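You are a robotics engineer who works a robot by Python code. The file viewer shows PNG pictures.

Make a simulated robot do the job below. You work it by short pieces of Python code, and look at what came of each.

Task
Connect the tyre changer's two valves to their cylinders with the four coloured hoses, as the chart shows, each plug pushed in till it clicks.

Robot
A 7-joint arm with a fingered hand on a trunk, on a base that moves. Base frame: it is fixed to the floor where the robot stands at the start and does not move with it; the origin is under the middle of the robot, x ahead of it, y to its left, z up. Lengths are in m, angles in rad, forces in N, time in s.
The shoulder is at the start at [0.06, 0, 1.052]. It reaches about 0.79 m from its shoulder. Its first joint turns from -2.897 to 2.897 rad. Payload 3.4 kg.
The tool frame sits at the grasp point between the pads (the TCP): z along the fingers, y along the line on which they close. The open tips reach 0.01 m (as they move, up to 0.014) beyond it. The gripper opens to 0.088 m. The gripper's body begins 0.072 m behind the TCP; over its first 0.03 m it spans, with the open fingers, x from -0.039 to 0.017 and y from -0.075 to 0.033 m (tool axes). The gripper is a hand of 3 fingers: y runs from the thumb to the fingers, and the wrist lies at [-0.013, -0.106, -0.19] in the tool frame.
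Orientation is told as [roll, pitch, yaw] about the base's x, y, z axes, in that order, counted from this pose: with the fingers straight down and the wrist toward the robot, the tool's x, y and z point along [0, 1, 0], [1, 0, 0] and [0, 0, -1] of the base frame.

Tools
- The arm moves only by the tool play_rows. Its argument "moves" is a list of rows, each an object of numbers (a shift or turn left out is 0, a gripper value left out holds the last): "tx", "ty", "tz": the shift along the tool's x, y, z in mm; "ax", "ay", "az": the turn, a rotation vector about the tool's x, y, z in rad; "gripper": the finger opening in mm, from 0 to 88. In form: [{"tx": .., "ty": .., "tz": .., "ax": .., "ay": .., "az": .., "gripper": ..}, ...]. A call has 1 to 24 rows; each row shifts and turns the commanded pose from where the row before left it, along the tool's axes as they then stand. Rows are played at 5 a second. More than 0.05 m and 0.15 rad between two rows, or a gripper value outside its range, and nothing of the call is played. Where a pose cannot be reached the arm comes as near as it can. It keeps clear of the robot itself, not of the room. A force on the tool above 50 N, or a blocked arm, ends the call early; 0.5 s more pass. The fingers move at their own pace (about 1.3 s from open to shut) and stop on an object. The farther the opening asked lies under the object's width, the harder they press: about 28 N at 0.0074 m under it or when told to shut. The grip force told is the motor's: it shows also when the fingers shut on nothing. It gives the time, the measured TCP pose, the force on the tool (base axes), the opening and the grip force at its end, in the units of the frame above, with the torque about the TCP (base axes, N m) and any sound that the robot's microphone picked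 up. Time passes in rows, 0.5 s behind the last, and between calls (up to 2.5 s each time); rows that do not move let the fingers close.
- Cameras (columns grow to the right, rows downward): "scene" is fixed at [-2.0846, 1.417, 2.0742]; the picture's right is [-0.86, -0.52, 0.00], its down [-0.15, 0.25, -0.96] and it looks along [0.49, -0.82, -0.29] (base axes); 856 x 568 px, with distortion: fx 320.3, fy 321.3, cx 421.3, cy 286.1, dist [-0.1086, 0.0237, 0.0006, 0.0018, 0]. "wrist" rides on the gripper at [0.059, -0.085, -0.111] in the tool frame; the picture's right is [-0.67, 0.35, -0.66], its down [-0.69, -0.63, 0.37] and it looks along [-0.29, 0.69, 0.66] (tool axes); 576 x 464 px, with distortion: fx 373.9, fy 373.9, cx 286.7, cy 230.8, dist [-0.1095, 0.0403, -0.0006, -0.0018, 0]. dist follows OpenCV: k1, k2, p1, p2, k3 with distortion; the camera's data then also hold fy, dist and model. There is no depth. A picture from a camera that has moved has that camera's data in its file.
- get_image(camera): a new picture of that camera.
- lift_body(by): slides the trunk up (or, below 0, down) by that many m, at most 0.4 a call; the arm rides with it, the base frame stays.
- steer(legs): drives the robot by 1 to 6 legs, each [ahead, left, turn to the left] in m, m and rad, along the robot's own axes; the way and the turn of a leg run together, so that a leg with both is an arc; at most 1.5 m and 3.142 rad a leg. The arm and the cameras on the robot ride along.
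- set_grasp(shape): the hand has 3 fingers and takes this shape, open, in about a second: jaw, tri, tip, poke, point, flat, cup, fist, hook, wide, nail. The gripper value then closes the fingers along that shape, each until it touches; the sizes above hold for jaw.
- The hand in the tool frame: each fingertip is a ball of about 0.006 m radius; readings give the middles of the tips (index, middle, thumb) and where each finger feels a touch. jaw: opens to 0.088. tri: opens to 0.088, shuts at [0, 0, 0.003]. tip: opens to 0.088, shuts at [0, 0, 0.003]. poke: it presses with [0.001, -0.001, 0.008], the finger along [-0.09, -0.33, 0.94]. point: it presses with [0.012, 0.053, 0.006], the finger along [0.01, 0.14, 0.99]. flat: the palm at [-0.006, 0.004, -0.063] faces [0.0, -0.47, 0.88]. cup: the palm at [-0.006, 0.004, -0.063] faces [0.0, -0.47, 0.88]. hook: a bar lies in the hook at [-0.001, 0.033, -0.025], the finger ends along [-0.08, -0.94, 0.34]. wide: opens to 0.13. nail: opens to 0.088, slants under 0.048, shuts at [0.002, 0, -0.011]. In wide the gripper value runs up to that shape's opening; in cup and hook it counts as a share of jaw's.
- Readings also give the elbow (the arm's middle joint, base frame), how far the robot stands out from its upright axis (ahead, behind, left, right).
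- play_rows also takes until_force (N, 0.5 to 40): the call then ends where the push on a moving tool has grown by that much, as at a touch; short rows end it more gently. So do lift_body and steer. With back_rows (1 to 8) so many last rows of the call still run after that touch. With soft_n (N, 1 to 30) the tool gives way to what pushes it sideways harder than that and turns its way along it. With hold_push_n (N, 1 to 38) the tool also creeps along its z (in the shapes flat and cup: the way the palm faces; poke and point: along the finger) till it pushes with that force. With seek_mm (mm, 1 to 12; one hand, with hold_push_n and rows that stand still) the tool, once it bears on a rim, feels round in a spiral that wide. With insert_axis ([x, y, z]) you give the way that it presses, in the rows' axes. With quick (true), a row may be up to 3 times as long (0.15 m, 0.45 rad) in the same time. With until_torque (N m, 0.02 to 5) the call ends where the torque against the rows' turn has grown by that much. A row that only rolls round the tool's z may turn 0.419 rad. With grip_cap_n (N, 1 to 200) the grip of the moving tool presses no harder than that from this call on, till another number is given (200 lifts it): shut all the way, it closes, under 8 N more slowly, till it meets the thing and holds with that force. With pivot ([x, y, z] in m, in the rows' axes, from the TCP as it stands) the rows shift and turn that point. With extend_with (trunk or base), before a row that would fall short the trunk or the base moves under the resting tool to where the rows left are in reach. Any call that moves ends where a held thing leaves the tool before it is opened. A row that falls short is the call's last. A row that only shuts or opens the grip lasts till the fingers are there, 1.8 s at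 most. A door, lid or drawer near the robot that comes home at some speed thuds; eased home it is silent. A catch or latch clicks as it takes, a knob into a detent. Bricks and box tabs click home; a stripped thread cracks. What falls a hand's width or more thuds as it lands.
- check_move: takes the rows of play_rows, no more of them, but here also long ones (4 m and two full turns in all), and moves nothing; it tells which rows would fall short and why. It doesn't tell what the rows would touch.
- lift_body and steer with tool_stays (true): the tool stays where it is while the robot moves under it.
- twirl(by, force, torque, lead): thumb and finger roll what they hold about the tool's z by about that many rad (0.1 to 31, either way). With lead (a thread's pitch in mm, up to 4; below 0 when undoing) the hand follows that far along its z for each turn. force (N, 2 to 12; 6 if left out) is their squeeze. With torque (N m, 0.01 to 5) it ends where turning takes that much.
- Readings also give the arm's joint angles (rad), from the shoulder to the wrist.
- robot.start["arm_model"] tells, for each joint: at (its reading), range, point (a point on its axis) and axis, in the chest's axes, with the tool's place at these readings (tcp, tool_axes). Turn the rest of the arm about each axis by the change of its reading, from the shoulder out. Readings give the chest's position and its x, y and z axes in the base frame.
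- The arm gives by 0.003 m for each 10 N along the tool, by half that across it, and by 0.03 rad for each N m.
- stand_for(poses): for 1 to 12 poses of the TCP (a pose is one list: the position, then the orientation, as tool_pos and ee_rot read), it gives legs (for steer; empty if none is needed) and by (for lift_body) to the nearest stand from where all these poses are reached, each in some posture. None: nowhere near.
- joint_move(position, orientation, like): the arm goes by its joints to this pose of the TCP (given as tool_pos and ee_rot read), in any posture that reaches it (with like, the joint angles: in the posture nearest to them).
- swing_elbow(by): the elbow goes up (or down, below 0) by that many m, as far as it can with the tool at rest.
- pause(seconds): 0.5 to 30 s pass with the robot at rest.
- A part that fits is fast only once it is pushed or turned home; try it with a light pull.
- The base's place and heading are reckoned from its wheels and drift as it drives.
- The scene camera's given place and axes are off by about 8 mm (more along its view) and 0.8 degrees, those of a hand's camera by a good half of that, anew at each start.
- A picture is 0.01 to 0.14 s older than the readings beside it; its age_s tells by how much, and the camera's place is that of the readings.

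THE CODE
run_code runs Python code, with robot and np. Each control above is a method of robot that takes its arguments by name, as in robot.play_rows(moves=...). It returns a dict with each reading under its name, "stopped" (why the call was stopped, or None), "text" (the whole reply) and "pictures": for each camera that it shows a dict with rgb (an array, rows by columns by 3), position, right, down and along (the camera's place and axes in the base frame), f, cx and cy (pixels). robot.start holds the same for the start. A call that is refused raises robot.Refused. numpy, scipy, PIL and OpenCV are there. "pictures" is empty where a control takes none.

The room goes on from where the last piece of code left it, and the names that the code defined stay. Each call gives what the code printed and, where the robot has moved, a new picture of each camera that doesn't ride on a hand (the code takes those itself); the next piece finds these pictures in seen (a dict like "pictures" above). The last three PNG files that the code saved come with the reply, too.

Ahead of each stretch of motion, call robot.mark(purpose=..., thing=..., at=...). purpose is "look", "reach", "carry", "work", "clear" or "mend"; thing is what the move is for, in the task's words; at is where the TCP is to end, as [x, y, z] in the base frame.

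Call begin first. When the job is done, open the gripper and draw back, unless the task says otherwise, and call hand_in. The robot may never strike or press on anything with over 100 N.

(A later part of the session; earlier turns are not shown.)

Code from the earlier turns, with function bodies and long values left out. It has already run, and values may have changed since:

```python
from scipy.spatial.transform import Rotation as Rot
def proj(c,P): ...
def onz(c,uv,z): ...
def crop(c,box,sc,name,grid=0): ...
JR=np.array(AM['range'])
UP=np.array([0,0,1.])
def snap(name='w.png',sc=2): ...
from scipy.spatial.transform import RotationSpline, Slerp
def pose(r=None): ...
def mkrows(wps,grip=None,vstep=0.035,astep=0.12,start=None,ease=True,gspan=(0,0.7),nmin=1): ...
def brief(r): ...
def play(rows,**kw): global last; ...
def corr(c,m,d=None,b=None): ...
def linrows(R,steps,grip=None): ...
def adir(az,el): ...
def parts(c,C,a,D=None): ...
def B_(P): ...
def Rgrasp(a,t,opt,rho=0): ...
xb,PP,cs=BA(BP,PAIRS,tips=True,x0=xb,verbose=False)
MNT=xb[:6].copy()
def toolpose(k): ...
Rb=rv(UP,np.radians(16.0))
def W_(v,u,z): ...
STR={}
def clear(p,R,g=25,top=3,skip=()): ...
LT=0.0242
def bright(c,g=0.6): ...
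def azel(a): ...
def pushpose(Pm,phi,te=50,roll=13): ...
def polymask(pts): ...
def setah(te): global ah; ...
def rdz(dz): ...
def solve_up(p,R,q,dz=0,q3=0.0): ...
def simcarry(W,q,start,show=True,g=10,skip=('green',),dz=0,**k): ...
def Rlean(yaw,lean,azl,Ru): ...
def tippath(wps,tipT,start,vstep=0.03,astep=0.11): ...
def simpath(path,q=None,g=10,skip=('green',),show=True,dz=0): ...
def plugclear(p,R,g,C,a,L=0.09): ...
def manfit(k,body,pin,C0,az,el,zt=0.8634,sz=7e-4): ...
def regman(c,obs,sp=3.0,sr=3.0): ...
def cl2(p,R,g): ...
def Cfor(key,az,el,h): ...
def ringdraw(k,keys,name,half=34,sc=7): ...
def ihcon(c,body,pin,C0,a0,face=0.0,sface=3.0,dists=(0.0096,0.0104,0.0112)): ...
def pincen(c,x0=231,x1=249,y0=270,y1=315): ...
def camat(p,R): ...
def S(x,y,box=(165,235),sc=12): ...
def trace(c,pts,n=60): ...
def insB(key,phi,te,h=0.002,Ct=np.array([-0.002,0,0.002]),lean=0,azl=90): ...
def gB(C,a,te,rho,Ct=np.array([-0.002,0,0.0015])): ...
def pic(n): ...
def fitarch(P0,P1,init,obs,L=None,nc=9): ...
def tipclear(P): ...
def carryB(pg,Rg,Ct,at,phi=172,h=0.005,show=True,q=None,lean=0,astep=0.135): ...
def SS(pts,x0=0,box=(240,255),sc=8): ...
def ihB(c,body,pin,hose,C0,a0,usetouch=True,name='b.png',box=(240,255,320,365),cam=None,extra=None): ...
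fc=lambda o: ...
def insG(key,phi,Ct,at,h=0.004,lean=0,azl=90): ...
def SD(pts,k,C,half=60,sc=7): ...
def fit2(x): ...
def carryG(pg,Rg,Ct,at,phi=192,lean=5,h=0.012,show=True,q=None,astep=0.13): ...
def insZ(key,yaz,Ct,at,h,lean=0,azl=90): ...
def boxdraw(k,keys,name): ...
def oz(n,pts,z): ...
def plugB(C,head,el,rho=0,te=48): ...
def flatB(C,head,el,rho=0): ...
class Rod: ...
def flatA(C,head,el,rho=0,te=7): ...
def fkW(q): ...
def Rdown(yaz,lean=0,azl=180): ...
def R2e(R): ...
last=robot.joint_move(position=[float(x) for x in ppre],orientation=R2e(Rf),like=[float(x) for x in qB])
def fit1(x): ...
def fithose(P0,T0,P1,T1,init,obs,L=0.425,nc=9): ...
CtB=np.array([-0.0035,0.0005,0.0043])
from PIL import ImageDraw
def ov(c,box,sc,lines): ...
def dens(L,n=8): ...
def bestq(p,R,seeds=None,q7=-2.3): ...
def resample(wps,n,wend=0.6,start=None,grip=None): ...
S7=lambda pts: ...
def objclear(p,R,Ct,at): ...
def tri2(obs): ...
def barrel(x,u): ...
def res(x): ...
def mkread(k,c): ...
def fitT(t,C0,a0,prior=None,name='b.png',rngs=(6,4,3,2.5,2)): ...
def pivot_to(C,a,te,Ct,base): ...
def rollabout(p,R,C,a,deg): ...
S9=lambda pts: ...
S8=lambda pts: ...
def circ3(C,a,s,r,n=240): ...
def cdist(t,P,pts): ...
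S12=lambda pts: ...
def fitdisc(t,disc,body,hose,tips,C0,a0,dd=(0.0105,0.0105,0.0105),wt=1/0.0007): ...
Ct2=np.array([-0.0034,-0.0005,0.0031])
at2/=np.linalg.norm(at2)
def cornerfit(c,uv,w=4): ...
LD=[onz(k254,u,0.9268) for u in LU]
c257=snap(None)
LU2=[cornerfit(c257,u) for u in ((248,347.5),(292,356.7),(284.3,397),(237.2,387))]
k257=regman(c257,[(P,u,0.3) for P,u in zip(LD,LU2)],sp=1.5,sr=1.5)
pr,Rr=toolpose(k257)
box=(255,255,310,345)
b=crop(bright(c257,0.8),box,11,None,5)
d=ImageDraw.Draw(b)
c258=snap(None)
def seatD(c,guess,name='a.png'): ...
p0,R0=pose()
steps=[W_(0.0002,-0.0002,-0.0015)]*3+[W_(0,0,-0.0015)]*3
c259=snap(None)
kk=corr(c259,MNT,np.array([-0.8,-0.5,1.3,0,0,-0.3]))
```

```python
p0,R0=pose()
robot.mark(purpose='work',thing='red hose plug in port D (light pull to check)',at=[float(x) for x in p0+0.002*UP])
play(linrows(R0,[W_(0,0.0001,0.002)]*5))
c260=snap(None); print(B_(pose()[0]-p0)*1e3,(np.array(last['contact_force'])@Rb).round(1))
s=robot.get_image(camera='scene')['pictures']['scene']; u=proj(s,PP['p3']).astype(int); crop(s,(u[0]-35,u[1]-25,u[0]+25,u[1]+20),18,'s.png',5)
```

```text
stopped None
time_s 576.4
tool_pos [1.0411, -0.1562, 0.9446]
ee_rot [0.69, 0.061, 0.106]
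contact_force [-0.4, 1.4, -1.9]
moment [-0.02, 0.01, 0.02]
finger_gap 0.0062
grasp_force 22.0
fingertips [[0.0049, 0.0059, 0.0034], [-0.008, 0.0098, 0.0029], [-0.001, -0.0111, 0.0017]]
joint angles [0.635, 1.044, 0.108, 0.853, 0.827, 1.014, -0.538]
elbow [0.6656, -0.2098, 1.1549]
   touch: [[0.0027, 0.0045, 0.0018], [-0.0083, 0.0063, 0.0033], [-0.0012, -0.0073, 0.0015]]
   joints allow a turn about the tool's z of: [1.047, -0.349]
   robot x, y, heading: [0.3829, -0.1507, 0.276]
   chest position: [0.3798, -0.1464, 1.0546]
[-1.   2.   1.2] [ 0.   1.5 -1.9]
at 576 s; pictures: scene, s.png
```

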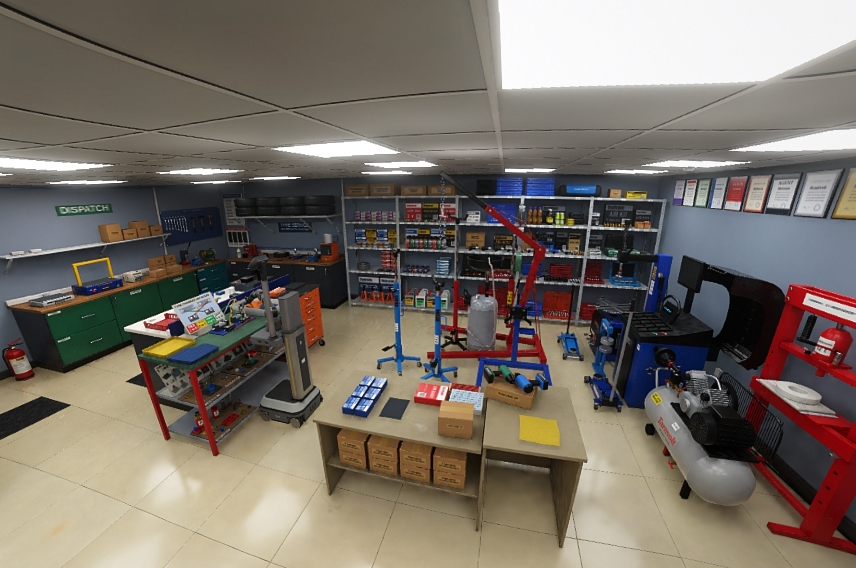

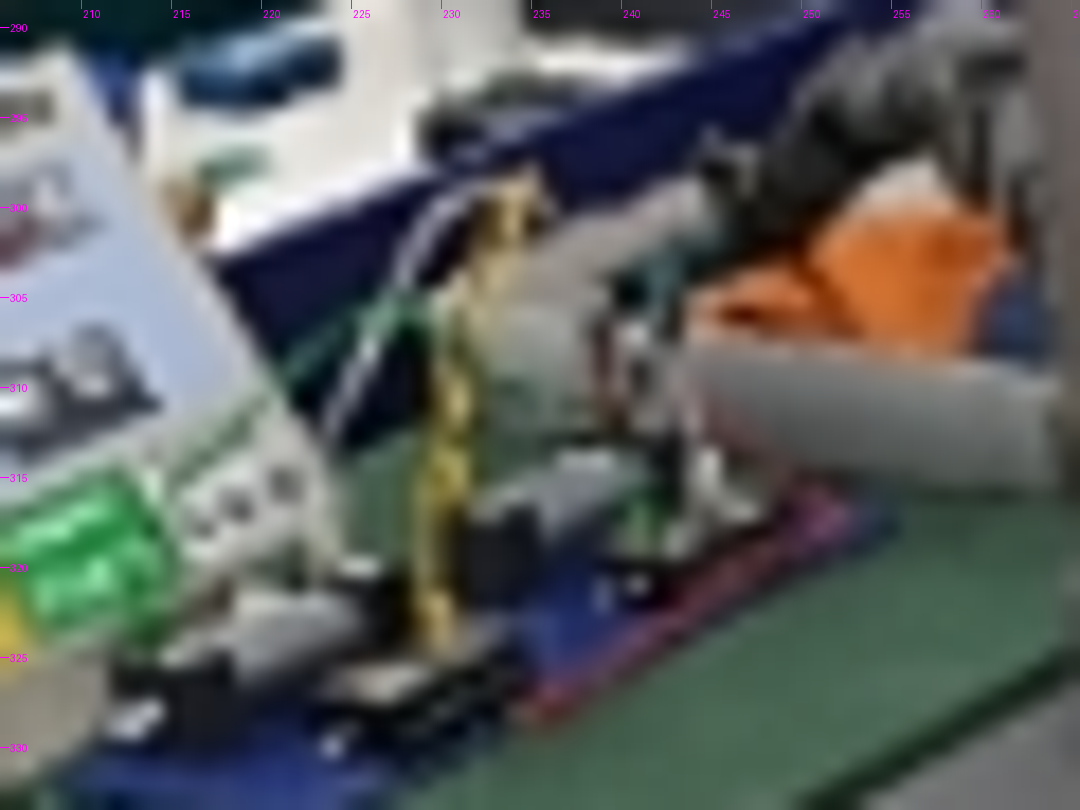

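```python
p0,R0=pose()
play(linrows(R0,[W_(0,0.0001,0.002)]*2))
d=B_(pose()[0]-p0)*1e3; F=np.array(last['contact_force']); print(d,(F@Rb).round(1))
if F[2]<-3.5 and d[2]<2.5:
    p0,R0=pose()
    pe=p0+W_(-0.012,-0.042,0.030)
    rows=[dict(gripper=30.0)]+mkrows([(p0+W_(-0.002,-0.016,0.004),R0),(pe,R0)],vstep=0.015)
    print(min(clear(p,R,30,1)[0] for p,R in mkrows.path))
    robot.mark(purpose='clear',thing='red hose plug in port D',at=[float(x) for x in pe])
    play(rows)
c261=snap('w.png',2)
```

```text
stopped None
time_s 577.3
tool_pos [1.0418, -0.1542, 0.9486]
ee_rot [0.69, 0.062, 0.105]
contact_force [-4.2, 3.5, -2.8]
moment [-0.03, 0.03, -0.02]
finger_gap 0.0043
grasp_force 21.7
fingertips [[0.0049, -0.0018, 0.0007], [-0.0089, 0.0114, 0.0038], [-0.0046, -0.0087, 0.0017]]
joint angles [0.632, 1.038, 0.108, 0.855, 0.826, 1.018, -0.531]
elbow [0.666, -0.2133, 1.1564]
   touch: [[0.0033, -0.0001, -0.0006], [-0.0088, 0.0078, 0.0038], [-0.0037, -0.0052, 0.0006]]
   joints allow a turn about the tool's z of: [1.047, -0.349]
   robot x, y, heading: [0.3829, -0.1507, 0.276]
   chest position: [0.3794, -0.1459, 1.0546]
[1.2 1.7 4. ] [-3.1  4.5 -2.8]
at 577 s; pictures: scene, w.png
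```

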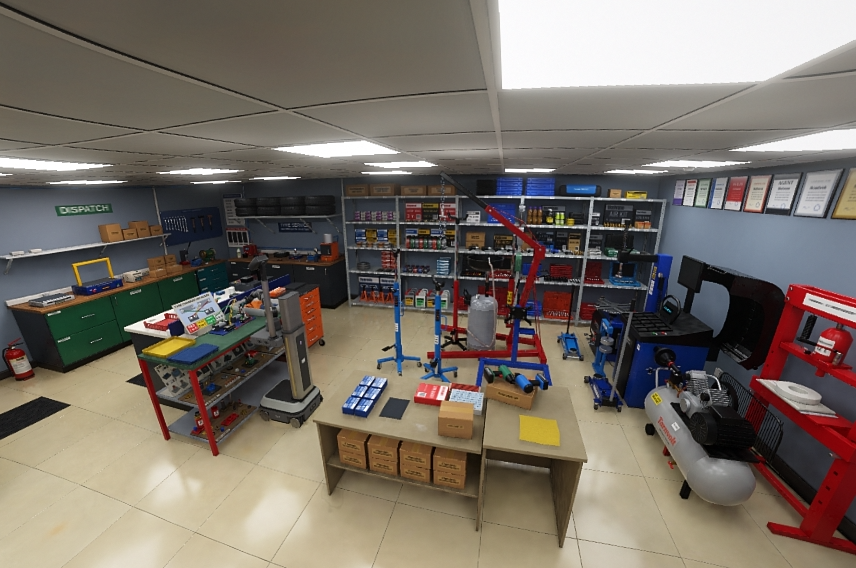

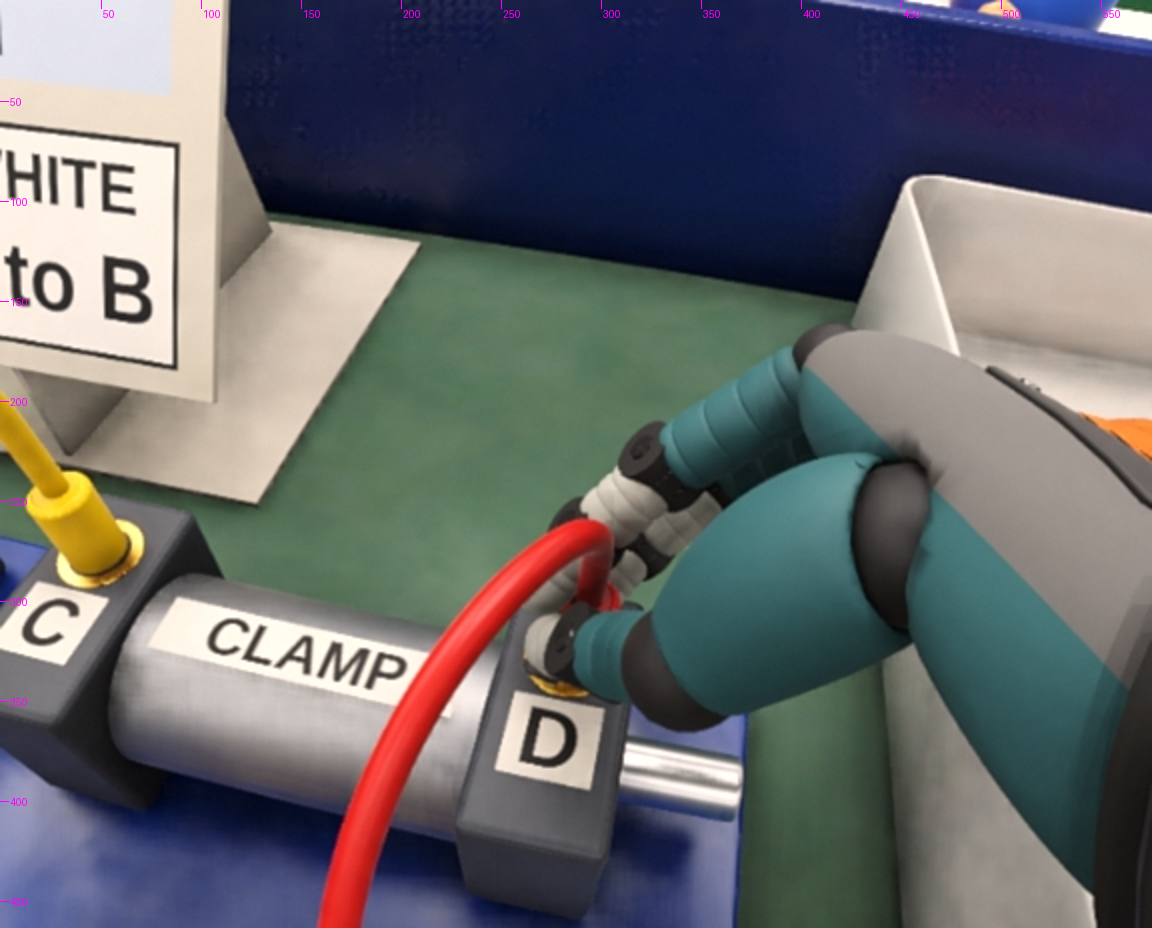

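```python
p0,R0=pose()
pe=p0+W_(-0.012,-0.042,0.028)
rows=[dict(gripper=30.0)]+mkrows([(p0+W_(-0.002,-0.016,0.003),R0),(pe,R0)],vstep=0.015)
print(min(clear(p,R,30,1)[0] for p,R in mkrows.path))
robot.mark(purpose='clear',thing='red hose plug in port D',at=[float(x) for x in pe])
play(rows)
c262=snap('w.png',2)
s262=robot.get_image(camera='scene')['pictures']['scene']; u=proj(s262,PP['p3']).astype(int); crop(s262,(u[0]-35,u[1]-25,u[0]+25,u[1]+20),18,'s.png',5)
```

```text
(np.float64(6.1), 'blkD', 'middle')
stopped None
time_s 580.7
tool_pos [1.0423, -0.1994, 0.9773]
ee_rot [0.69, 0.062, 0.104]
contact_force [0.1, 0.7, -0.5]
moment [0.0, 0.01, -0.02]
finger_gap 0.0312
grasp_force 0.1
fingertips [[0.0046, 0.0211, 0.0033], [-0.0091, 0.0217, 0.0033], [-0.0002, -0.0215, 0.002]]
joint angles [0.684, 1.134, 0.079, 0.583, 0.789, 1.197, -0.443]
elbow [0.6701, -0.2282, 1.1328]
   joints allow a turn about the tool's z of: [0.698, -0.175]
   robot x, y, heading: [0.3829, -0.1507, 0.276]
   chest position: [0.3797, -0.1465, 1.0546]
at 581 s; pictures: scene, w.png, s.png
```

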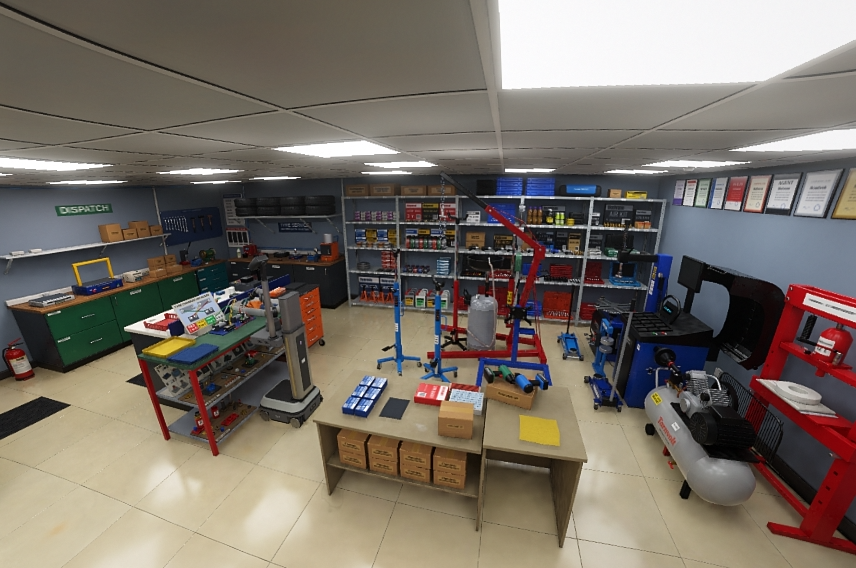

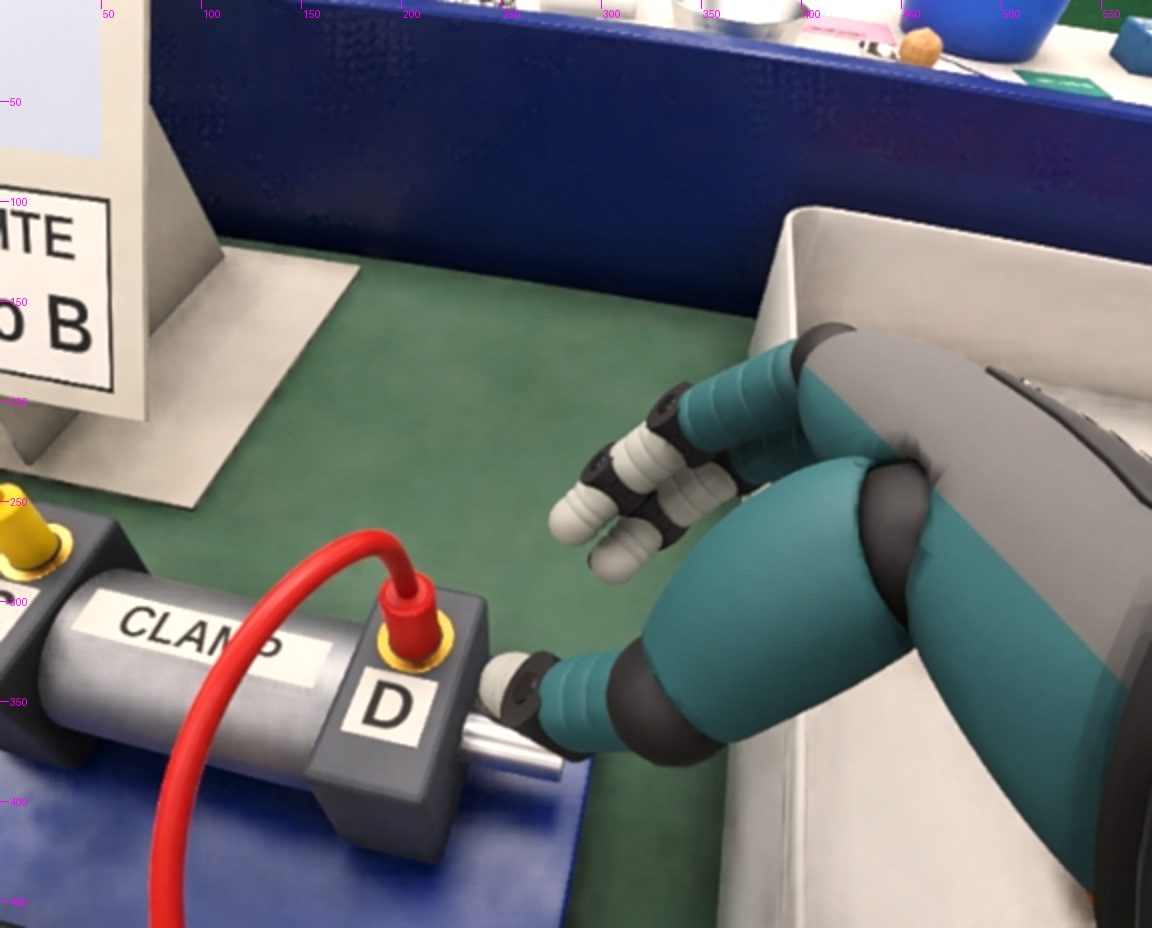

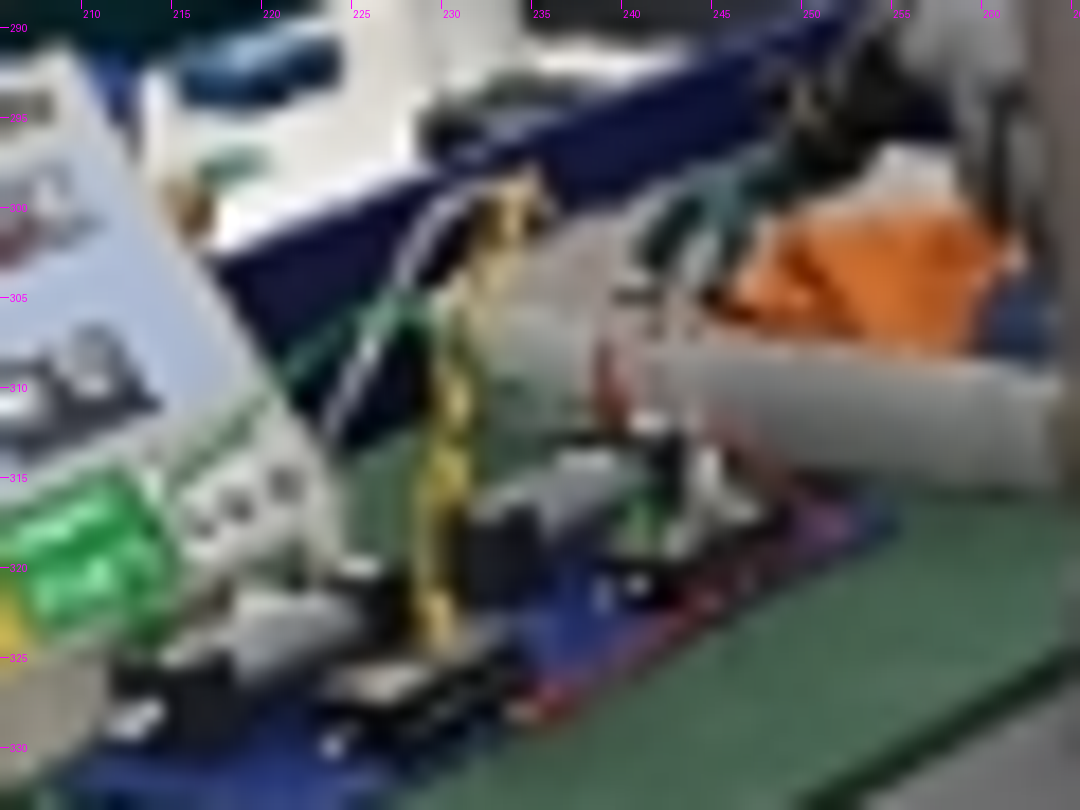

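```python
kk=corr(c262,MNT,np.zeros(6)); LU2=[cornerfit(c262,proj(kk,P),5) for P in LD]
k262=regman(c262,[(P,u,0.3) for P,u in zip(LD,LU2)],sp=2,sr=2)
for h in (0.0225,0.0245,0.0265): print(h,proj(k262,PP['D']+h*UP).round(1))
box=(170,260,240,345); b=crop(bright(c262,0.8),box,10,None,10); d=ImageDraw.Draw(b)
for H in parts(k262,PP['D']+0.0127*UP,-UP)[:1]: d.line([tuple(p) for p in (np.r_[H,H[:1]]-box[:2]+.5)*10],fill='cyan')
b.save('a.png')
off=np.array([1,-4.])
for nm,uv,zs in (('N',(235.7,327.7),(0.87,0.88)),('apex',(251,317),(0.87,0.89,0.91)),('mid',(243,322.5),(0.87,0.89))):
    print(nm,[B_(onz(s262,np.array(uv)+off,z)).round(3).tolist() for z in zs])
```

```text
d [-0.4 -0.9  0.4 -0.1  0.3 -0.6] res [ 0.3  0.5  0.6  0.3 -0.   0.2 -0.8 -0.9] tool-read [ 0.3 -0.7  1.3]
0.0225 [203. 296.]
0.0245 [202.6 293.8]
0.0265 [202.1 291.5]
N [[0.805, -0.221, 0.87], [0.785, -0.204, 0.88]]
apex [[0.865, -0.492, 0.87], [0.824, -0.452, 0.89], [0.782, -0.412, 0.91]]
mid [[0.834, -0.347, 0.87], [0.793, -0.309, 0.89]]
at 581 s; pictures: a.png
```

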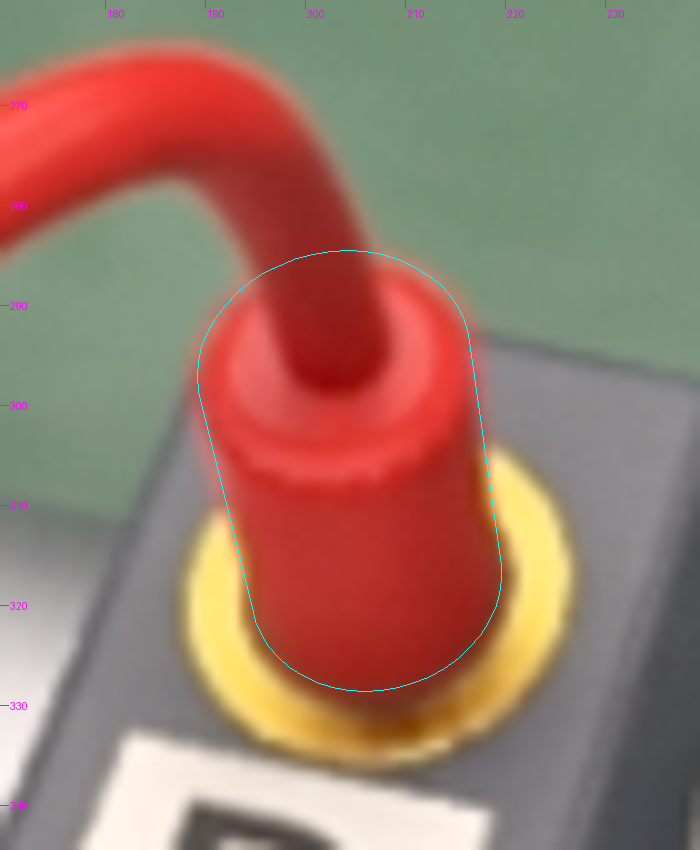

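```python
STR['rDplug']=(np.array([PP['D'],PP['D']+0.022*UP]),0.007)
STR['red']=(np.array([W_(*x) for x in [(0.959,-0.439,0.95),(0.957,-0.438,0.985),(0.93,-0.43,1.005),(0.89,-0.423,0.99),(0.85,-0.42,0.96),(0.80,-0.418,0.92),(0.785,-0.40,0.905),(0.785,-0.33,0.89),(0.80,-0.235,0.873)]]),0.004)
p0,R0=pose()
RA=Rgrasp(adir(85+16,-10),25,'A',0); print(azel(RA[:,2]),azel(RA[:,0]))
sl=Slerp([0,1],Rot.from_matrix([R0,RA]))
pV=W_(0.735,-0.40,0.985)
rows=mkrows([(W_(0.86,-0.485,0.995),sl(0.15).as_matrix()),(W_(0.775,-0.465,0.993),sl(0.35).as_matrix()),(pV,sl(0.5).as_matrix())],vstep=0.035,grip=26)
q=simpath(mkrows.path,g=28,skip=())
kv=camat(*mkrows.path[-1]) if 'camat' in globals() else None
print(proj(kv,STR['red'][0]).round())
```

```text
(85, -75) (85, 15)
[ 0.9339 -0.4817  0.9813] [ 0.71  1.04  0.09  0.74  0.8   1.16 -0.51] 0.0 0.0 dq 0.16 [(31.9, 'red', 'index'), (39.1, 'rDplug', 'index')]
[ 0.9092 -0.4858  0.9882] [ 0.76  0.91  0.1   0.93  0.81  1.13 -0.59] 0.0 0.0 dq 0.19 [(42.0, 'red', 'index'), (43.6, 'tray', 'middle')]
[ 0.8804 -0.4872  0.9937] [ 0.8   0.79  0.1   1.12  0.82  1.1  -0.68] 0.0 0.0 dq 0.19 [(47.1, 'tray', 'middle'), (49.6, 'red', 'index')]
[ 0.8522 -0.4834  0.995 ] [ 0.84  0.67  0.11  1.3   0.84  1.07 -0.76] 0.0 0.0 dq 0.18 [(50.5, 'red', 'index'), (50.9, 'tray', 'middle')]
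[ 0.8223 -0.477   0.9946] [ 0.89  0.56  0.12  1.47  0.86  1.04 -0.85] 0.0 0.0 dq 0.17 [(52.2, 'red', 'index'), (55.4, 'tray', 'middle')]
[ 0.793  -0.4699  0.9937] [ 0.92  0.46  0.12  1.63  0.87  1.02 -0.93] 0.0 0.0 dq 0.15 [(58.0, 'red', 'index'), (60.3, 'tray', 'middle')]
[ 0.768  -0.4619  0.9926] [ 0.95  0.37  0.12  1.75  0.88  1.   -1.  ] 0.0 0.0 dq 0.13 [(64.8, 'red', 'index'), (65.8, 'tray', 'middle')]
[ 0.7501 -0.4411  0.99  ] [ 0.96  0.27  0.12  1.9   0.91  0.96 -1.06] 0.0 0.0 dq 0.14 [(64.8, 'red', 'index'), (80.6, 'tray', 'middle')]
[ 0.7394 -0.415   0.9869] [ 0.95  0.17  0.14  2.03  0.94  0.91 -1.09] 0.0 0.0 dq 0.13 [(62.4, 'red', 'middle'), (78.3, 'white', 'index')]
[ 0.735 -0.4    0.985] [ 0.94  0.12  0.15  2.09  0.96  0.88 -1.1 ] 0.0 0.0 dq 0.06 [(63.8, 'red', 'middle'), (77.1, 'white', 'index')]
[[371. 129.]
 [388.  96.]
 [389.  84.]
 [368. 123.]
 [340. 188.]
 [305. 276.]
 [268. 296.]
 [167. 272.]
 [ 59. 223.]]
at 581 s; pictures: none, as the robot has not moved
```

```python
pV=W_(0.738,-0.415,0.985)
rows=mkrows([(W_(0.86,-0.485,0.995),sl(0.15).as_matrix()),(W_(0.775,-0.467,0.993),sl(0.35).as_matrix()),(pV,sl(0.5).as_matrix())],vstep=0.035,grip=26)
robot.mark(purpose='reach',thing='second red hose plug',at=[float(x) for x in W_(0.80,-0.225,0.872)])
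play(rows)
c263=snap('w.png',2)
```

```text
stopped None
time_s 583.0
tool_pos [0.8234, -0.197, 0.9845]
ee_rot [0.476, 0.019, 0.139]
contact_force [0.6, -0.1, -0.3]
moment [0.02, -0.01, -0.04]
finger_gap 0.0276
grasp_force 0.0
fingertips [[0.005, 0.0189, 0.0029], [-0.0096, 0.0189, 0.0027], [-0.0008, -0.0193, 0.0017]]
joint angles [0.949, 0.166, 0.145, 2.04, 0.948, 0.894, -1.108]
elbow [0.5012, -0.1753, 1.3056]
   joints allow a turn about the tool's z of: [2.967, -2.094]
   robot x, y, heading: [0.3829, -0.1507, 0.276]
   chest position: [0.3772, -0.1467, 1.0536]
at 583 s; pictures: scene, w.png
```

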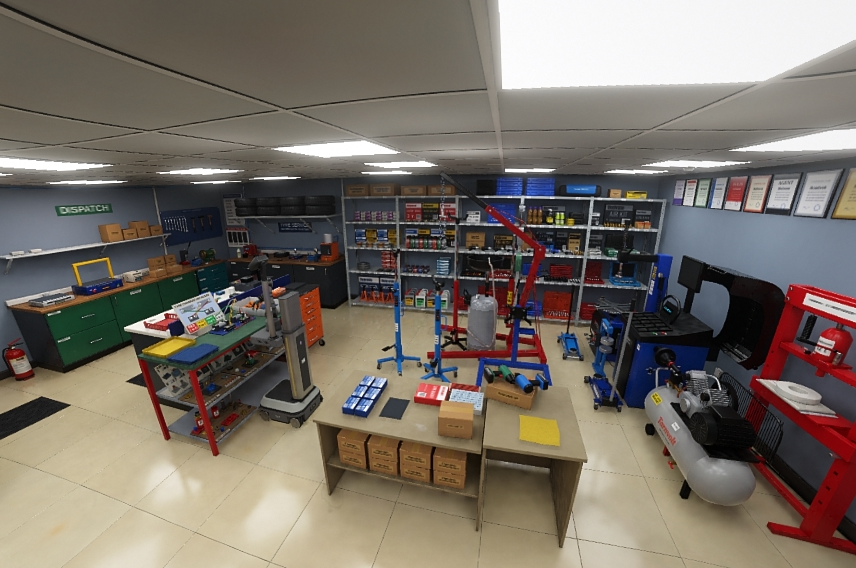

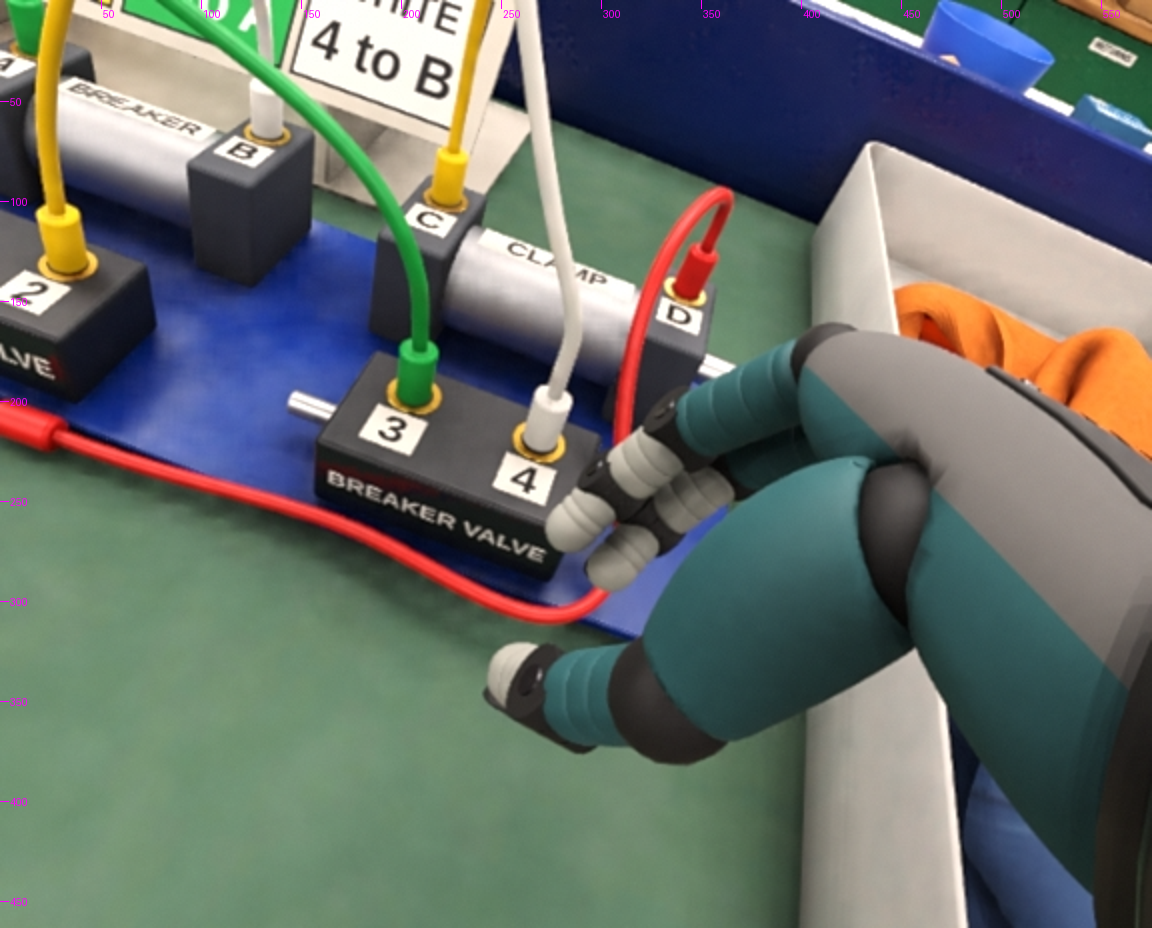

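```python
k0=corr(c263,MNT,np.zeros(6))
obsP=[(PP['D'],(342.3,145),1),(PP['p4'],(269.5,221),1),(PP['p3'],(207,198),1),(PP['p2'],(34,132),1),(PP['B'],(133.5,66.5),1),(PP['C'],(223,101.5),1)]
print([proj(k0,P).round(1).tolist() for P,u,s in obsP])
k263=regman(c263,obsP)
H=lambda pts:[(x/2-0.25,y/2-0.25) for x,y in pts]
o263=H([(712,238),(724,210),(722,193),(700,203),(675,235),(650,290),(635,345),(626,400),(622,440),(600,598),(575,612),(545,615),(500,603),(450,578),(400,553),(350,526),(300,510),(250,497),(200,483),(150,466),(100,449),(68,438)])
o262=H([(400,570),(378,543),(340,552),(290,590),(240,650),(200,725),(175,800),(166,870),(168,920)])
oS=[np.array(u)+off for u in [(239.3,308.5),(245.5,311.7),(248,314.3),(251.5,317),(248,319.5),(244,321.8),(240,325)]]
N0=onz(k263,np.array([31.,217.5]),0.871); print(B_(N0))
init=np.array(STR['red'][0]); init[-1]=N0
Rd=fithose(PP['D']+0.024*UP,UP,N0,adir(85+16,-10),init,[(k263,o263,1),(k262,o262,1.5),(s262,oS,0.7)],nc=12)
print((Rd@Rb).round(3))
im=ov(k263,(0,60,400,330),3,[(dens(Rd,3),'cyan')]); im.save('a.png')
```

```text
[[341.3, 146.0], [268.0, 221.2], [205.6, 197.5], [31.6, 132.1], [132.1, 66.7], [221.3, 99.6]]
d [-1.2  0.6  0.4  0.3  0.2  0.2] res [ 0.1  1.1 -0.1  0.1  0.3 -0.5 -0.2  0.3  0.1  0.6 -0.3 -1.6] tool-read [0.8 0.6 2. ]
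[ 0.8028 -0.2286  0.871 ]
L 0.433 cost 29.2
[[ 0.959 -0.439  0.951]
 [ 0.956 -0.438  0.971]
 [ 0.944 -0.433  0.985]
 [ 0.924 -0.425  0.984]
 [ 0.902 -0.418  0.972]
 [ 0.882 -0.419  0.955]
 [ 0.865 -0.423  0.941]
 [ 0.845 -0.429  0.927]
 [ 0.824 -0.436  0.914]
 [ 0.803 -0.439  0.902]
 [ 0.791 -0.426  0.895]
 [ 0.79  -0.399  0.892]
 [ 0.794 -0.376  0.891]
 [ 0.799 -0.349  0.889]
 [ 0.8   -0.321  0.885]
 [ 0.8   -0.29   0.88 ]
 [ 0.801 -0.259  0.876]
 [ 0.803 -0.229  0.871]]
at 583 s; pictures: a.png
```

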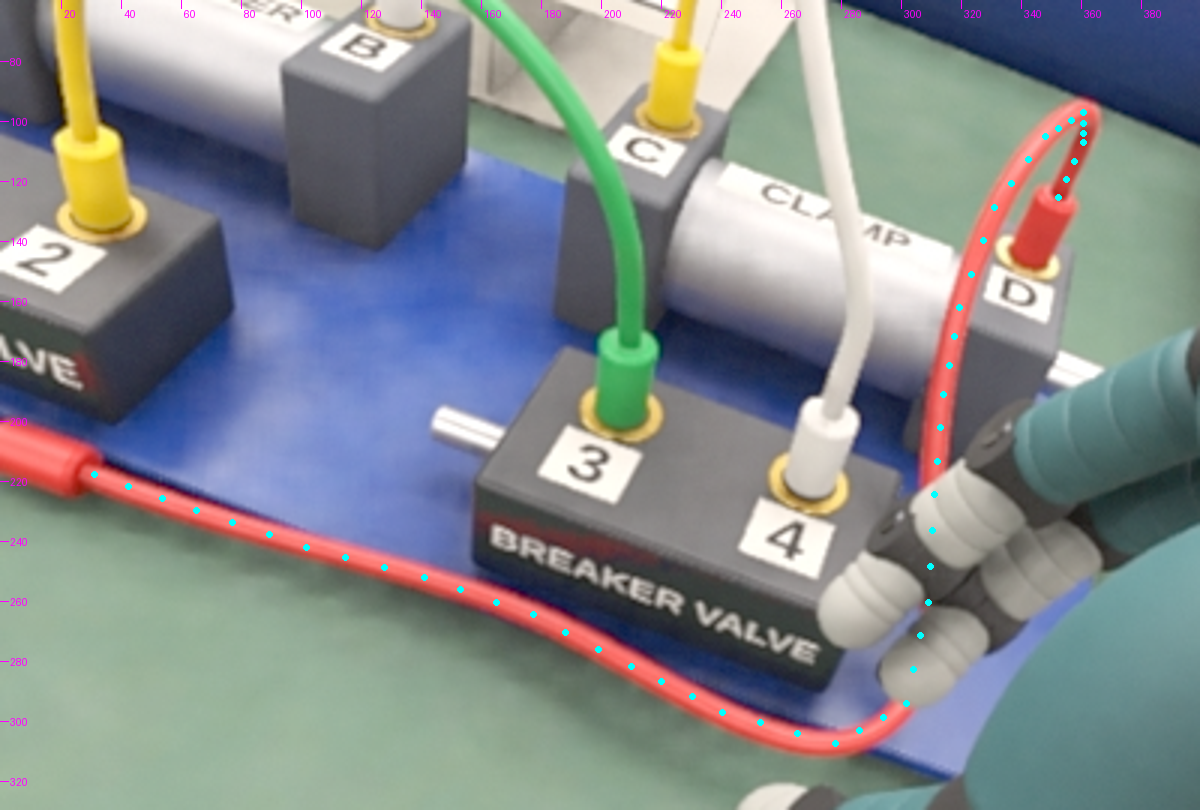

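```python
STR['red']=(Rd,0.003)
print(B_(onz(k263,np.array([38.5,199.5]),0.868)),B_(onz(k263,np.array([38.5,199.5]),0.870)),B_(onz(k263,np.array([60,219.]),0.868)),B_(onz(k263,np.array([300,312.]),0.868)))
RA=Rgrasp(adir(88+16,-9),12,'A',0)
pH=W_(0.797,-0.268,0.912)
sl=Slerp([0,1],Rot.from_matrix([pose()[1],RA]))
rows=mkrows([(W_(0.765,-0.315,0.965),sl(0.7).as_matrix()),(pH,RA)],vstep=0.03,grip=28)
q=simpath(mkrows.path,g=28,skip=())
print('ins B at p1')
atB=np.array([-0.65,0,0.76])
for phi in (110,125,140,155,170,185):
    p,R=insG('p1',phi,CtB,atB,0.0)
    out=[]
    for q3 in (-1.2,-0.8,-0.4,0,0.4,0.8):
        qq,c=solve_up(p,R,np.array([0.3-q3*0.6,0.8,q3,1.2,-1.3,1.1,1.6]),0,q3)
        if c<1e-7: out.append((min((qq-JR[:,0]).min(),(JR[:,1]-qq).min()).round(2),qq.round(2)))
    out=sorted(out,key=lambda o:-o[0])
    print(phi,fc(clear(p,R,9,3,skip=('red','V12'))),[(float(a),b.tolist()) for a,b in out[:1]])
```

```text
[ 0.8227 -0.2199  0.868 ] [ 0.8213 -0.2213  0.87  ] [ 0.8129 -0.2456  0.868 ] [ 0.8101 -0.447   0.868 ]
[ 0.7403 -0.4043  0.9842] [ 0.93  0.14  0.16  2.07  0.95  0.85 -1.1 ] 0.0 0.0 dq 0.04 [(73.1, 'white', 'index'), (79.3, 'red', 'middle')]
[ 0.746  -0.3826  0.9824] [ 0.88  0.08  0.2   2.13  0.94  0.77 -1.09] 0.0 0.0 dq 0.08 [(62.9, 'white', 'index'), (78.3, 'red', 'middle')]
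[ 0.7526 -0.3588  0.9782] [ 0.83  0.03  0.24  2.18  0.93  0.67 -1.06] 0.0 0.0 dq 0.1 [(56.3, 'green', 'index'), (56.6, 'white', 'middle')]
[ 0.7587 -0.3369  0.9725] [ 0.78 -0.    0.29  2.22  0.9   0.56 -1.02] 0.0 0.0 dq 0.1 [(37.8, 'green', 'index'), (55.3, 'white', 'middle')]
[ 0.7645 -0.3169  0.9657] [ 0.73 -0.02  0.34  2.25  0.85  0.46 -0.95] 0.0 0.0 dq 0.1 [(25.6, 'green', 'index'), (60.3, 'white', 'middleP')]
[ 0.7716 -0.2992  0.9554] [ 0.69 -0.    0.39  2.27  0.8   0.37 -0.88] 0.0 0.0 dq 0.1 [(19.0, 'green', 'indexP'), (50.1, 'V34', 'middle')]
[ 0.7818 -0.2842  0.9388] [ 0.64  0.06  0.42  2.26  0.7   0.26 -0.78] 0.0 0.0 dq 0.11 [(13.1, 'green', 'indexP'), (39.8, 'V34', 'middle')]
[ 0.7917 -0.2732  0.9217] [ 0.55  0.13  0.4   2.25  0.55  0.16 -0.63] 0.0 0.0 dq 0.15 [(5.0, 'green', 'palm'), (31.3, 'red', 'middle')]
[ 0.797 -0.268  0.912] [ 0.46  0.17  0.34  2.24  0.46  0.12 -0.53] 0.0 0.0 dq 0.1 [(4.9, 'green', 'palm'), (25.2, 'red', 'middle')]
ins B at p1
110 [(31.2, 'sp12', 'middle'), (31.5, 'y2plug', 'index'), (35.1, 'yellow', 'index')] []
125 [(29.5, 'y2plug', 'index'), (32.9, 'sp12', 'middle'), (33.0, 'yellow', 'index')] [(0.12, [-0.91, 1.37, -1.2, 0.8, 0.32, 1.82, 2.89])]
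140 [(27.5, 'y2plug', 'index'), (29.6, 'yellow', 'index'), (34.7, 'sp12', 'middle')] [(0.28, [-1.14, 1.27, -1.2, 1.18, 0.22, 1.48, 2.72])]
155 [(22.0, 'yellow', 'index'), (24.2, 'y2plug', 'index'), (36.5, 'sp12', 'middle')] [(0.41, [-1.3, 1.16, -1.2, 1.48, 0.13, 1.16, 2.6])]
170 [(13.3, 'yellow', 'index'), (20.2, 'y2plug', 'index'), (35.8, 'sp12', 'thumb')] [(0.51, [-1.42, 1.04, -1.2, 1.73, 0.02, 0.84, 2.5])]
185 [(7.7, 'yellow', 'index'), (13.8, 'y2plug', 'middle'), (35.1, 'sp12', 'thumb')] [(0.09, [-1.21, 0.6, -0.8, 1.93, -0.81, 0.67, 2.92])]
at 583 s; pictures: none, as the robot has not moved
```

```python
def allq(p,R,dz=0,q3s=(-1.2,-0.6,0,0.6,1.2)):
    out={}
    for q3 in q3s:
        for s5,s6 in ((0,1),(1.5,1),(-1.5,1),(0,-1),(1.8,-1),(-1.8,-1)):
            q,c=solve_up(p,R,np.array([0.3-q3*0.3,0.5,q3,1.8,s5,s6,0.5]),dz,q3)
            q=(q+np.pi)%(2*np.pi)-np.pi
            if c<1e-7 and q[3]>0 and abs(q[0])<1.8: out[(q3,int(np.sign(q[5])))]=(float(min((q-JR[:,0]).min(),(JR[:,1]-q).min()).round(2)),q.round(2).tolist())
    return out
def show(nm,p,R,dz=0,q3s=(-0.6,0,0.6)):
    print(nm,fc(clear(p,R,20,2,skip=('red',))))
    for k_,v in sorted(allq(p,R,dz,q3s).items(),key=lambda kv:(kv[0][1],kv[0][0])): print('   ',k_,v)
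for C,h,el,rho in (((0.70,-0.28,0.872),112,-15,-3),((0.71,-0.28,0.876),112,-30,-35)):
    show('graspB',*plugB(C,h,el,rho,48))
for phi in (125,145): show('ins %d'%phi,*insG('p1',phi,CtB,atB,0.0))
```

```text
graspB [(-8.5, 'white', 'wrist'), (-4.9, 'green', 'cam')]
    (-0.6, -1) (0.07, [-0.25, 0.82, -0.6, 1.57, -2.8, -1.69, -1.09])
    (0, -1) (-0.23, [0.19, 0.73, 0.0, 1.57, -3.1, -1.64, -0.82])
    (0.6, -1) (-0.02, [0.64, 0.82, 0.6, 1.57, 2.88, -1.67, -0.54])
    (-0.6, 1) (0.31, [-0.25, 0.82, -0.6, 1.57, 0.35, 1.69, 2.05])
    (0, 1) (0.37, [0.19, 0.73, 0.0, 1.57, 0.05, 1.64, 2.33])
    (0.6, 1) (0.34, [0.64, 0.82, 0.6, 1.57, -0.26, 1.67, 2.6])
graspB [(0.3, 'table', 'index'), (27.4, 'green', 'cam')]
    (-0.6, -1) (-0.05, [-0.37, 0.36, -0.6, 2.06, -2.91, -1.02, -1.21])
    (0, -1) (-0.27, [0.18, 0.3, 0.0, 2.06, -3.14, -1.0, -1.02])
    (0.6, -1) (-0.06, [0.72, 0.36, 0.6, 2.06, 2.92, -1.02, -0.84])
    (-0.6, 1) (0.51, [-0.37, 0.36, -0.6, 2.06, 0.23, 1.02, 1.93])
    (0, 1) (0.51, [0.18, 0.3, 0.0, 2.06, 0.01, 1.0, 2.12])
    (0.6, 1) (0.51, [0.72, 0.36, 0.6, 2.06, -0.22, 1.02, 2.3])
ins 125 [(14.6, 'V12', 'middle'), (27.3, 'y2plug', 'index')]
    (-0.6, -1) (-0.08, [-0.74, 1.17, -0.6, 0.8, 2.95, -1.81, -0.04])
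    (0, -1) (0.12, [-0.5, 1.11, 0.0, 0.8, 2.48, -1.89, 0.14])
    (0.6, -1) (-0.03, [-0.26, 1.17, 0.6, 0.8, 2.02, -2.04, 0.28])
    (-0.6, 1) (-0.1, [-0.75, 1.17, -0.6, 0.8, -0.19, 1.81, 3.1])
    (0, 1) (0.01, [-0.5, 1.11, 0.0, 0.8, -0.66, 1.89, -3.0])
    (0.6, 1) (-0.03, [-0.26, 1.17, 0.6, 0.8, -1.12, 2.04, -2.86])
ins 145 [(14.6, 'V12', 'middle'), (23.6, 'y2plug', 'index')]
    (-0.6, -1) (0.11, [-0.92, 0.92, -0.6, 1.29, 2.76, -1.4, -0.13])
    (0, -1) (0.46, [-0.55, 0.83, 0.0, 1.29, 2.34, -1.55, 0.08])
    (0.6, -1) (0.25, [-0.18, 0.92, 0.6, 1.29, 1.96, -1.76, 0.22])
    (-0.6, 1) (-0.01, [-0.92, 0.92, -0.6, 1.29, -0.39, 1.4, 3.01])
    (0, 1) (-0.06, [-0.55, 0.83, 0.0, 1.29, -0.8, 1.55, -3.06])
    (0.6, 1) (0.08, [-0.18, 0.92, 0.6, 1.29, -1.18, 1.76, -2.92])
at 583 s; pictures: none, as the robot has not moved
```

```python
rdz0=rdz
SHIFT=np.zeros(3)
def rdz(dz):
    r=dict(rdz0(dz)); r['chest position']=list(np.array(r['chest position'])+SHIFT); return r
def best(p,R,br):
    o=[(v[0],k_[0],v[1]) for k_,v in allq(p,R,0,(-0.8,-0.4,0,0.4,0.8)).items() if k_[1]==br]; o.sort(reverse=True); z=[x for x in o if x[1]==0]
    return (o[0][0],o[0][2]) if o else None,(z[0][0]) if z else None
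for du,dz in ((0,-0.1),(0.15,0),(0.25,0),(0.25,-0.1)):
    SHIFT=W_(0,du,dz); print('--- shift',du,dz)
    for C,h,el,rho in (((0.69,-0.28,0.872),112,-18,-10),((0.71,-0.28,0.876),112,-30,-35)):
        print(' grasp',best(*plugB(C,h,el,rho,48),1))
    for phi in (125,145): print(' ins',phi,best(*insG('p1',phi,CtB,atB,0.0),1))
SHIFT=np.zeros(3)
```

```text
--- shift 0 -0.1
 grasp ((0.27, [0.52, 0.43, 0.4, 1.67, -0.07, 1.74, 2.4]), 0.27)
 grasp ((0.62, [0.93, 0.15, 0.8, 1.95, -0.09, 1.32, 2.21]), 0.62)
 ins 125 ((-0.0, [-0.75, 1.12, -0.8, 0.62, -0.13, 2.01, 2.9]), -0.1)
 ins 145 ((0.2, [-1.01, 0.83, -0.8, 1.19, -0.33, 1.56, 2.8]), -0.05)
--- shift 0.15 0
 grasp ((0.43, [0.23, 0.8, -0.4, 1.45, 0.06, 1.58, 1.86]), 0.42)
 grasp ((0.76, [1.2, 0.62, 0.8, 1.81, -0.53, 1.17, 2.13]), 0.76)
 ins 125 ((0.13, [0.25, 1.0, 0.8, 1.29, -1.3, 1.87, -2.86]), -0.03)
 ins 145 ((0.11, [-0.86, 0.8, -0.8, 1.65, -0.44, 1.03, 2.89]), -0.09)
--- shift 0.25 0
 grasp ((0.29, [0.47, 1.03, -0.4, 1.04, 0.02, 1.71, 1.7]), 0.27)
 grasp ((0.82, [0.73, 0.67, 0.0, 1.48, -0.12, 1.19, 1.62]), 0.82)
 ins 125 ((0.15, [-0.55, 0.95, -0.8, 1.38, -0.29, 1.21, 2.85]), -0.12)
 ins 145 ((0.17, [-0.65, 0.75, -0.8, 1.72, -0.56, 0.84, 2.83]), -0.12)
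--- shift 0.25 -0.1
 grasp ((0.07, [0.48, 0.89, -0.4, 0.93, -0.04, 1.94, 1.65]), 0.05)
 grasp ((0.57, [0.45, 0.56, -0.4, 1.36, 0.08, 1.44, 1.46]), 0.56)
 ins 125 ((0.26, [-0.54, 0.77, -0.8, 1.29, -0.4, 1.4, 2.74]), 0.03)
 ins 145 ((0.32, [-0.65, 0.52, -0.8, 1.64, -0.63, 1.05, 2.68]), 0.13)
at 583 s; pictures: none, as the robot has not moved
```

```python
p0,R0=pose(); print(fc(clear(p0-0.06*UP,R0,28,3)))
RA=Rgrasp(adir(88+16,-9),12,'A',6)
pH=W_(0.796,-0.266,0.903)
sl=Slerp([0,1],Rot.from_matrix([R0,RA]))
wps=[(W_(0.757,-0.325,0.925),sl(0.65).as_matrix()),(W_(0.783,-0.276,0.912),sl(0.97).as_matrix()),(pH,RA)]
rows=mkrows(wps,vstep=0.03,grip=28,start=(p0-0.06*UP,R0))
q=simpath(mkrows.path,g=28,skip=(),dz=-0.06)
```

```text
[(31.6, 'red', 'middle'), (49.0, 'table', 'middle'), (51.2, 'V34', 'middle')]
[ 0.7385 -0.4044  0.9247] [ 0.93  0.13  0.16  2.08  0.96  0.85 -1.12] 0.0 0.0 dq 0.04 [(31.1, 'red', 'middle'), (48.0, 'V34', 'middle')]
[ 0.7422 -0.3826  0.9249] [ 0.89  0.05  0.19  2.15  0.98  0.77 -1.14] 0.0 0.0 dq 0.08 [(30.7, 'red', 'middle'), (46.1, 'V34', 'middle')]
[ 0.748  -0.3576  0.925 ] [ 0.85 -0.02  0.24  2.23  1.    0.67 -1.14] 0.0 0.0 dq 0.1 [(30.8, 'red', 'middle'), (43.2, 'V34', 'middle')]
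[ 0.7546 -0.3333  0.925 ] [ 0.79 -0.08  0.3   2.28  1.    0.56 -1.12] 0.0 0.0 dq 0.11 [(31.2, 'red', 'middle'), (39.2, 'V34', 'middle')]
[ 0.7628 -0.3093  0.9234] [ 0.74 -0.11  0.36  2.31  0.99  0.45 -1.08] 0.0 0.0 dq 0.11 [(30.0, 'red', 'middle'), (32.6, 'V34', 'middle')]
[ 0.7753 -0.2868  0.9168] [ 0.7  -0.1   0.44  2.32  0.95  0.33 -1.01] 0.0 0.0 dq 0.13 [(24.4, 'red', 'middle'), (30.2, 'V34', 'middle')]
[ 0.7874 -0.2716  0.9091] [ 0.68 -0.06  0.5   2.3   0.87  0.23 -0.92] 0.0 0.0 dq 0.1 [(20.5, 'red', 'middle'), (20.6, 'green', 'palm')]
[ 0.796 -0.266  0.903] [ 0.67 -0.01  0.53  2.28  0.8   0.18 -0.85] 0.0 0.0 dq 0.07 [(17.2, 'green', 'palm'), (19.3, 'red', 'middle')]
at 583 s; pictures: none, as the robot has not moved
```

```python
robot.mark(purpose='reach',thing='red hose, just behind its second plug',at=[float(x) for x in pH-0.025*UP])
last=robot.lift_body(by=-0.06); brief(last)
rows=mkrows(wps,vstep=0.03,grip=28)
play(rows)
c264=snap('w.png',2)
```

```text
stopped None
time_s 584.4
tool_pos [0.8241, -0.1956, 0.924]
ee_rot [0.475, 0.023, 0.141]
contact_force [-0.4, 0.7, 0.4]
moment [-0.03, 0.01, 0.0]
finger_gap 0.0276
grasp_force 0.0
fingertips [[0.005, 0.0189, 0.0029], [-0.0096, 0.0189, 0.0027], [-0.0008, -0.0193, 0.0017]]
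joint angles [0.942, 0.169, 0.141, 2.035, 0.944, 0.895, -1.105]
elbow [0.5051, -0.1752, 1.2444]
   robot x, y, heading: [0.3829, -0.1507, 0.276]
   chest position: [0.378, -0.1473, 0.994]
stopped None
time_s 587.0
tool_pos [0.8357, -0.0352, 0.9023]
ee_rot [0.057, -0.101, 0.26]
contact_force [-0.1, -0.7, -0.6]
moment [0.01, 0.01, -0.01]
finger_gap 0.029
grasp_force 0.1
fingertips [[0.0052, 0.0198, 0.0026], [-0.0084, 0.0196, 0.0036], [-0.0005, -0.0197, 0.0028]]
joint angles [0.639, -0.016, 0.496, 2.292, 0.831, 0.183, -0.871]
elbow [0.467, -0.1229, 1.2548]
   joints allow a turn about the tool's z of: [0.0, 0.0]
   robot x, y, heading: [0.3829, -0.1507, 0.276]
   chest position: [0.378, -0.1469, 0.9941]
at 587 s; pictures: scene, w.png
```

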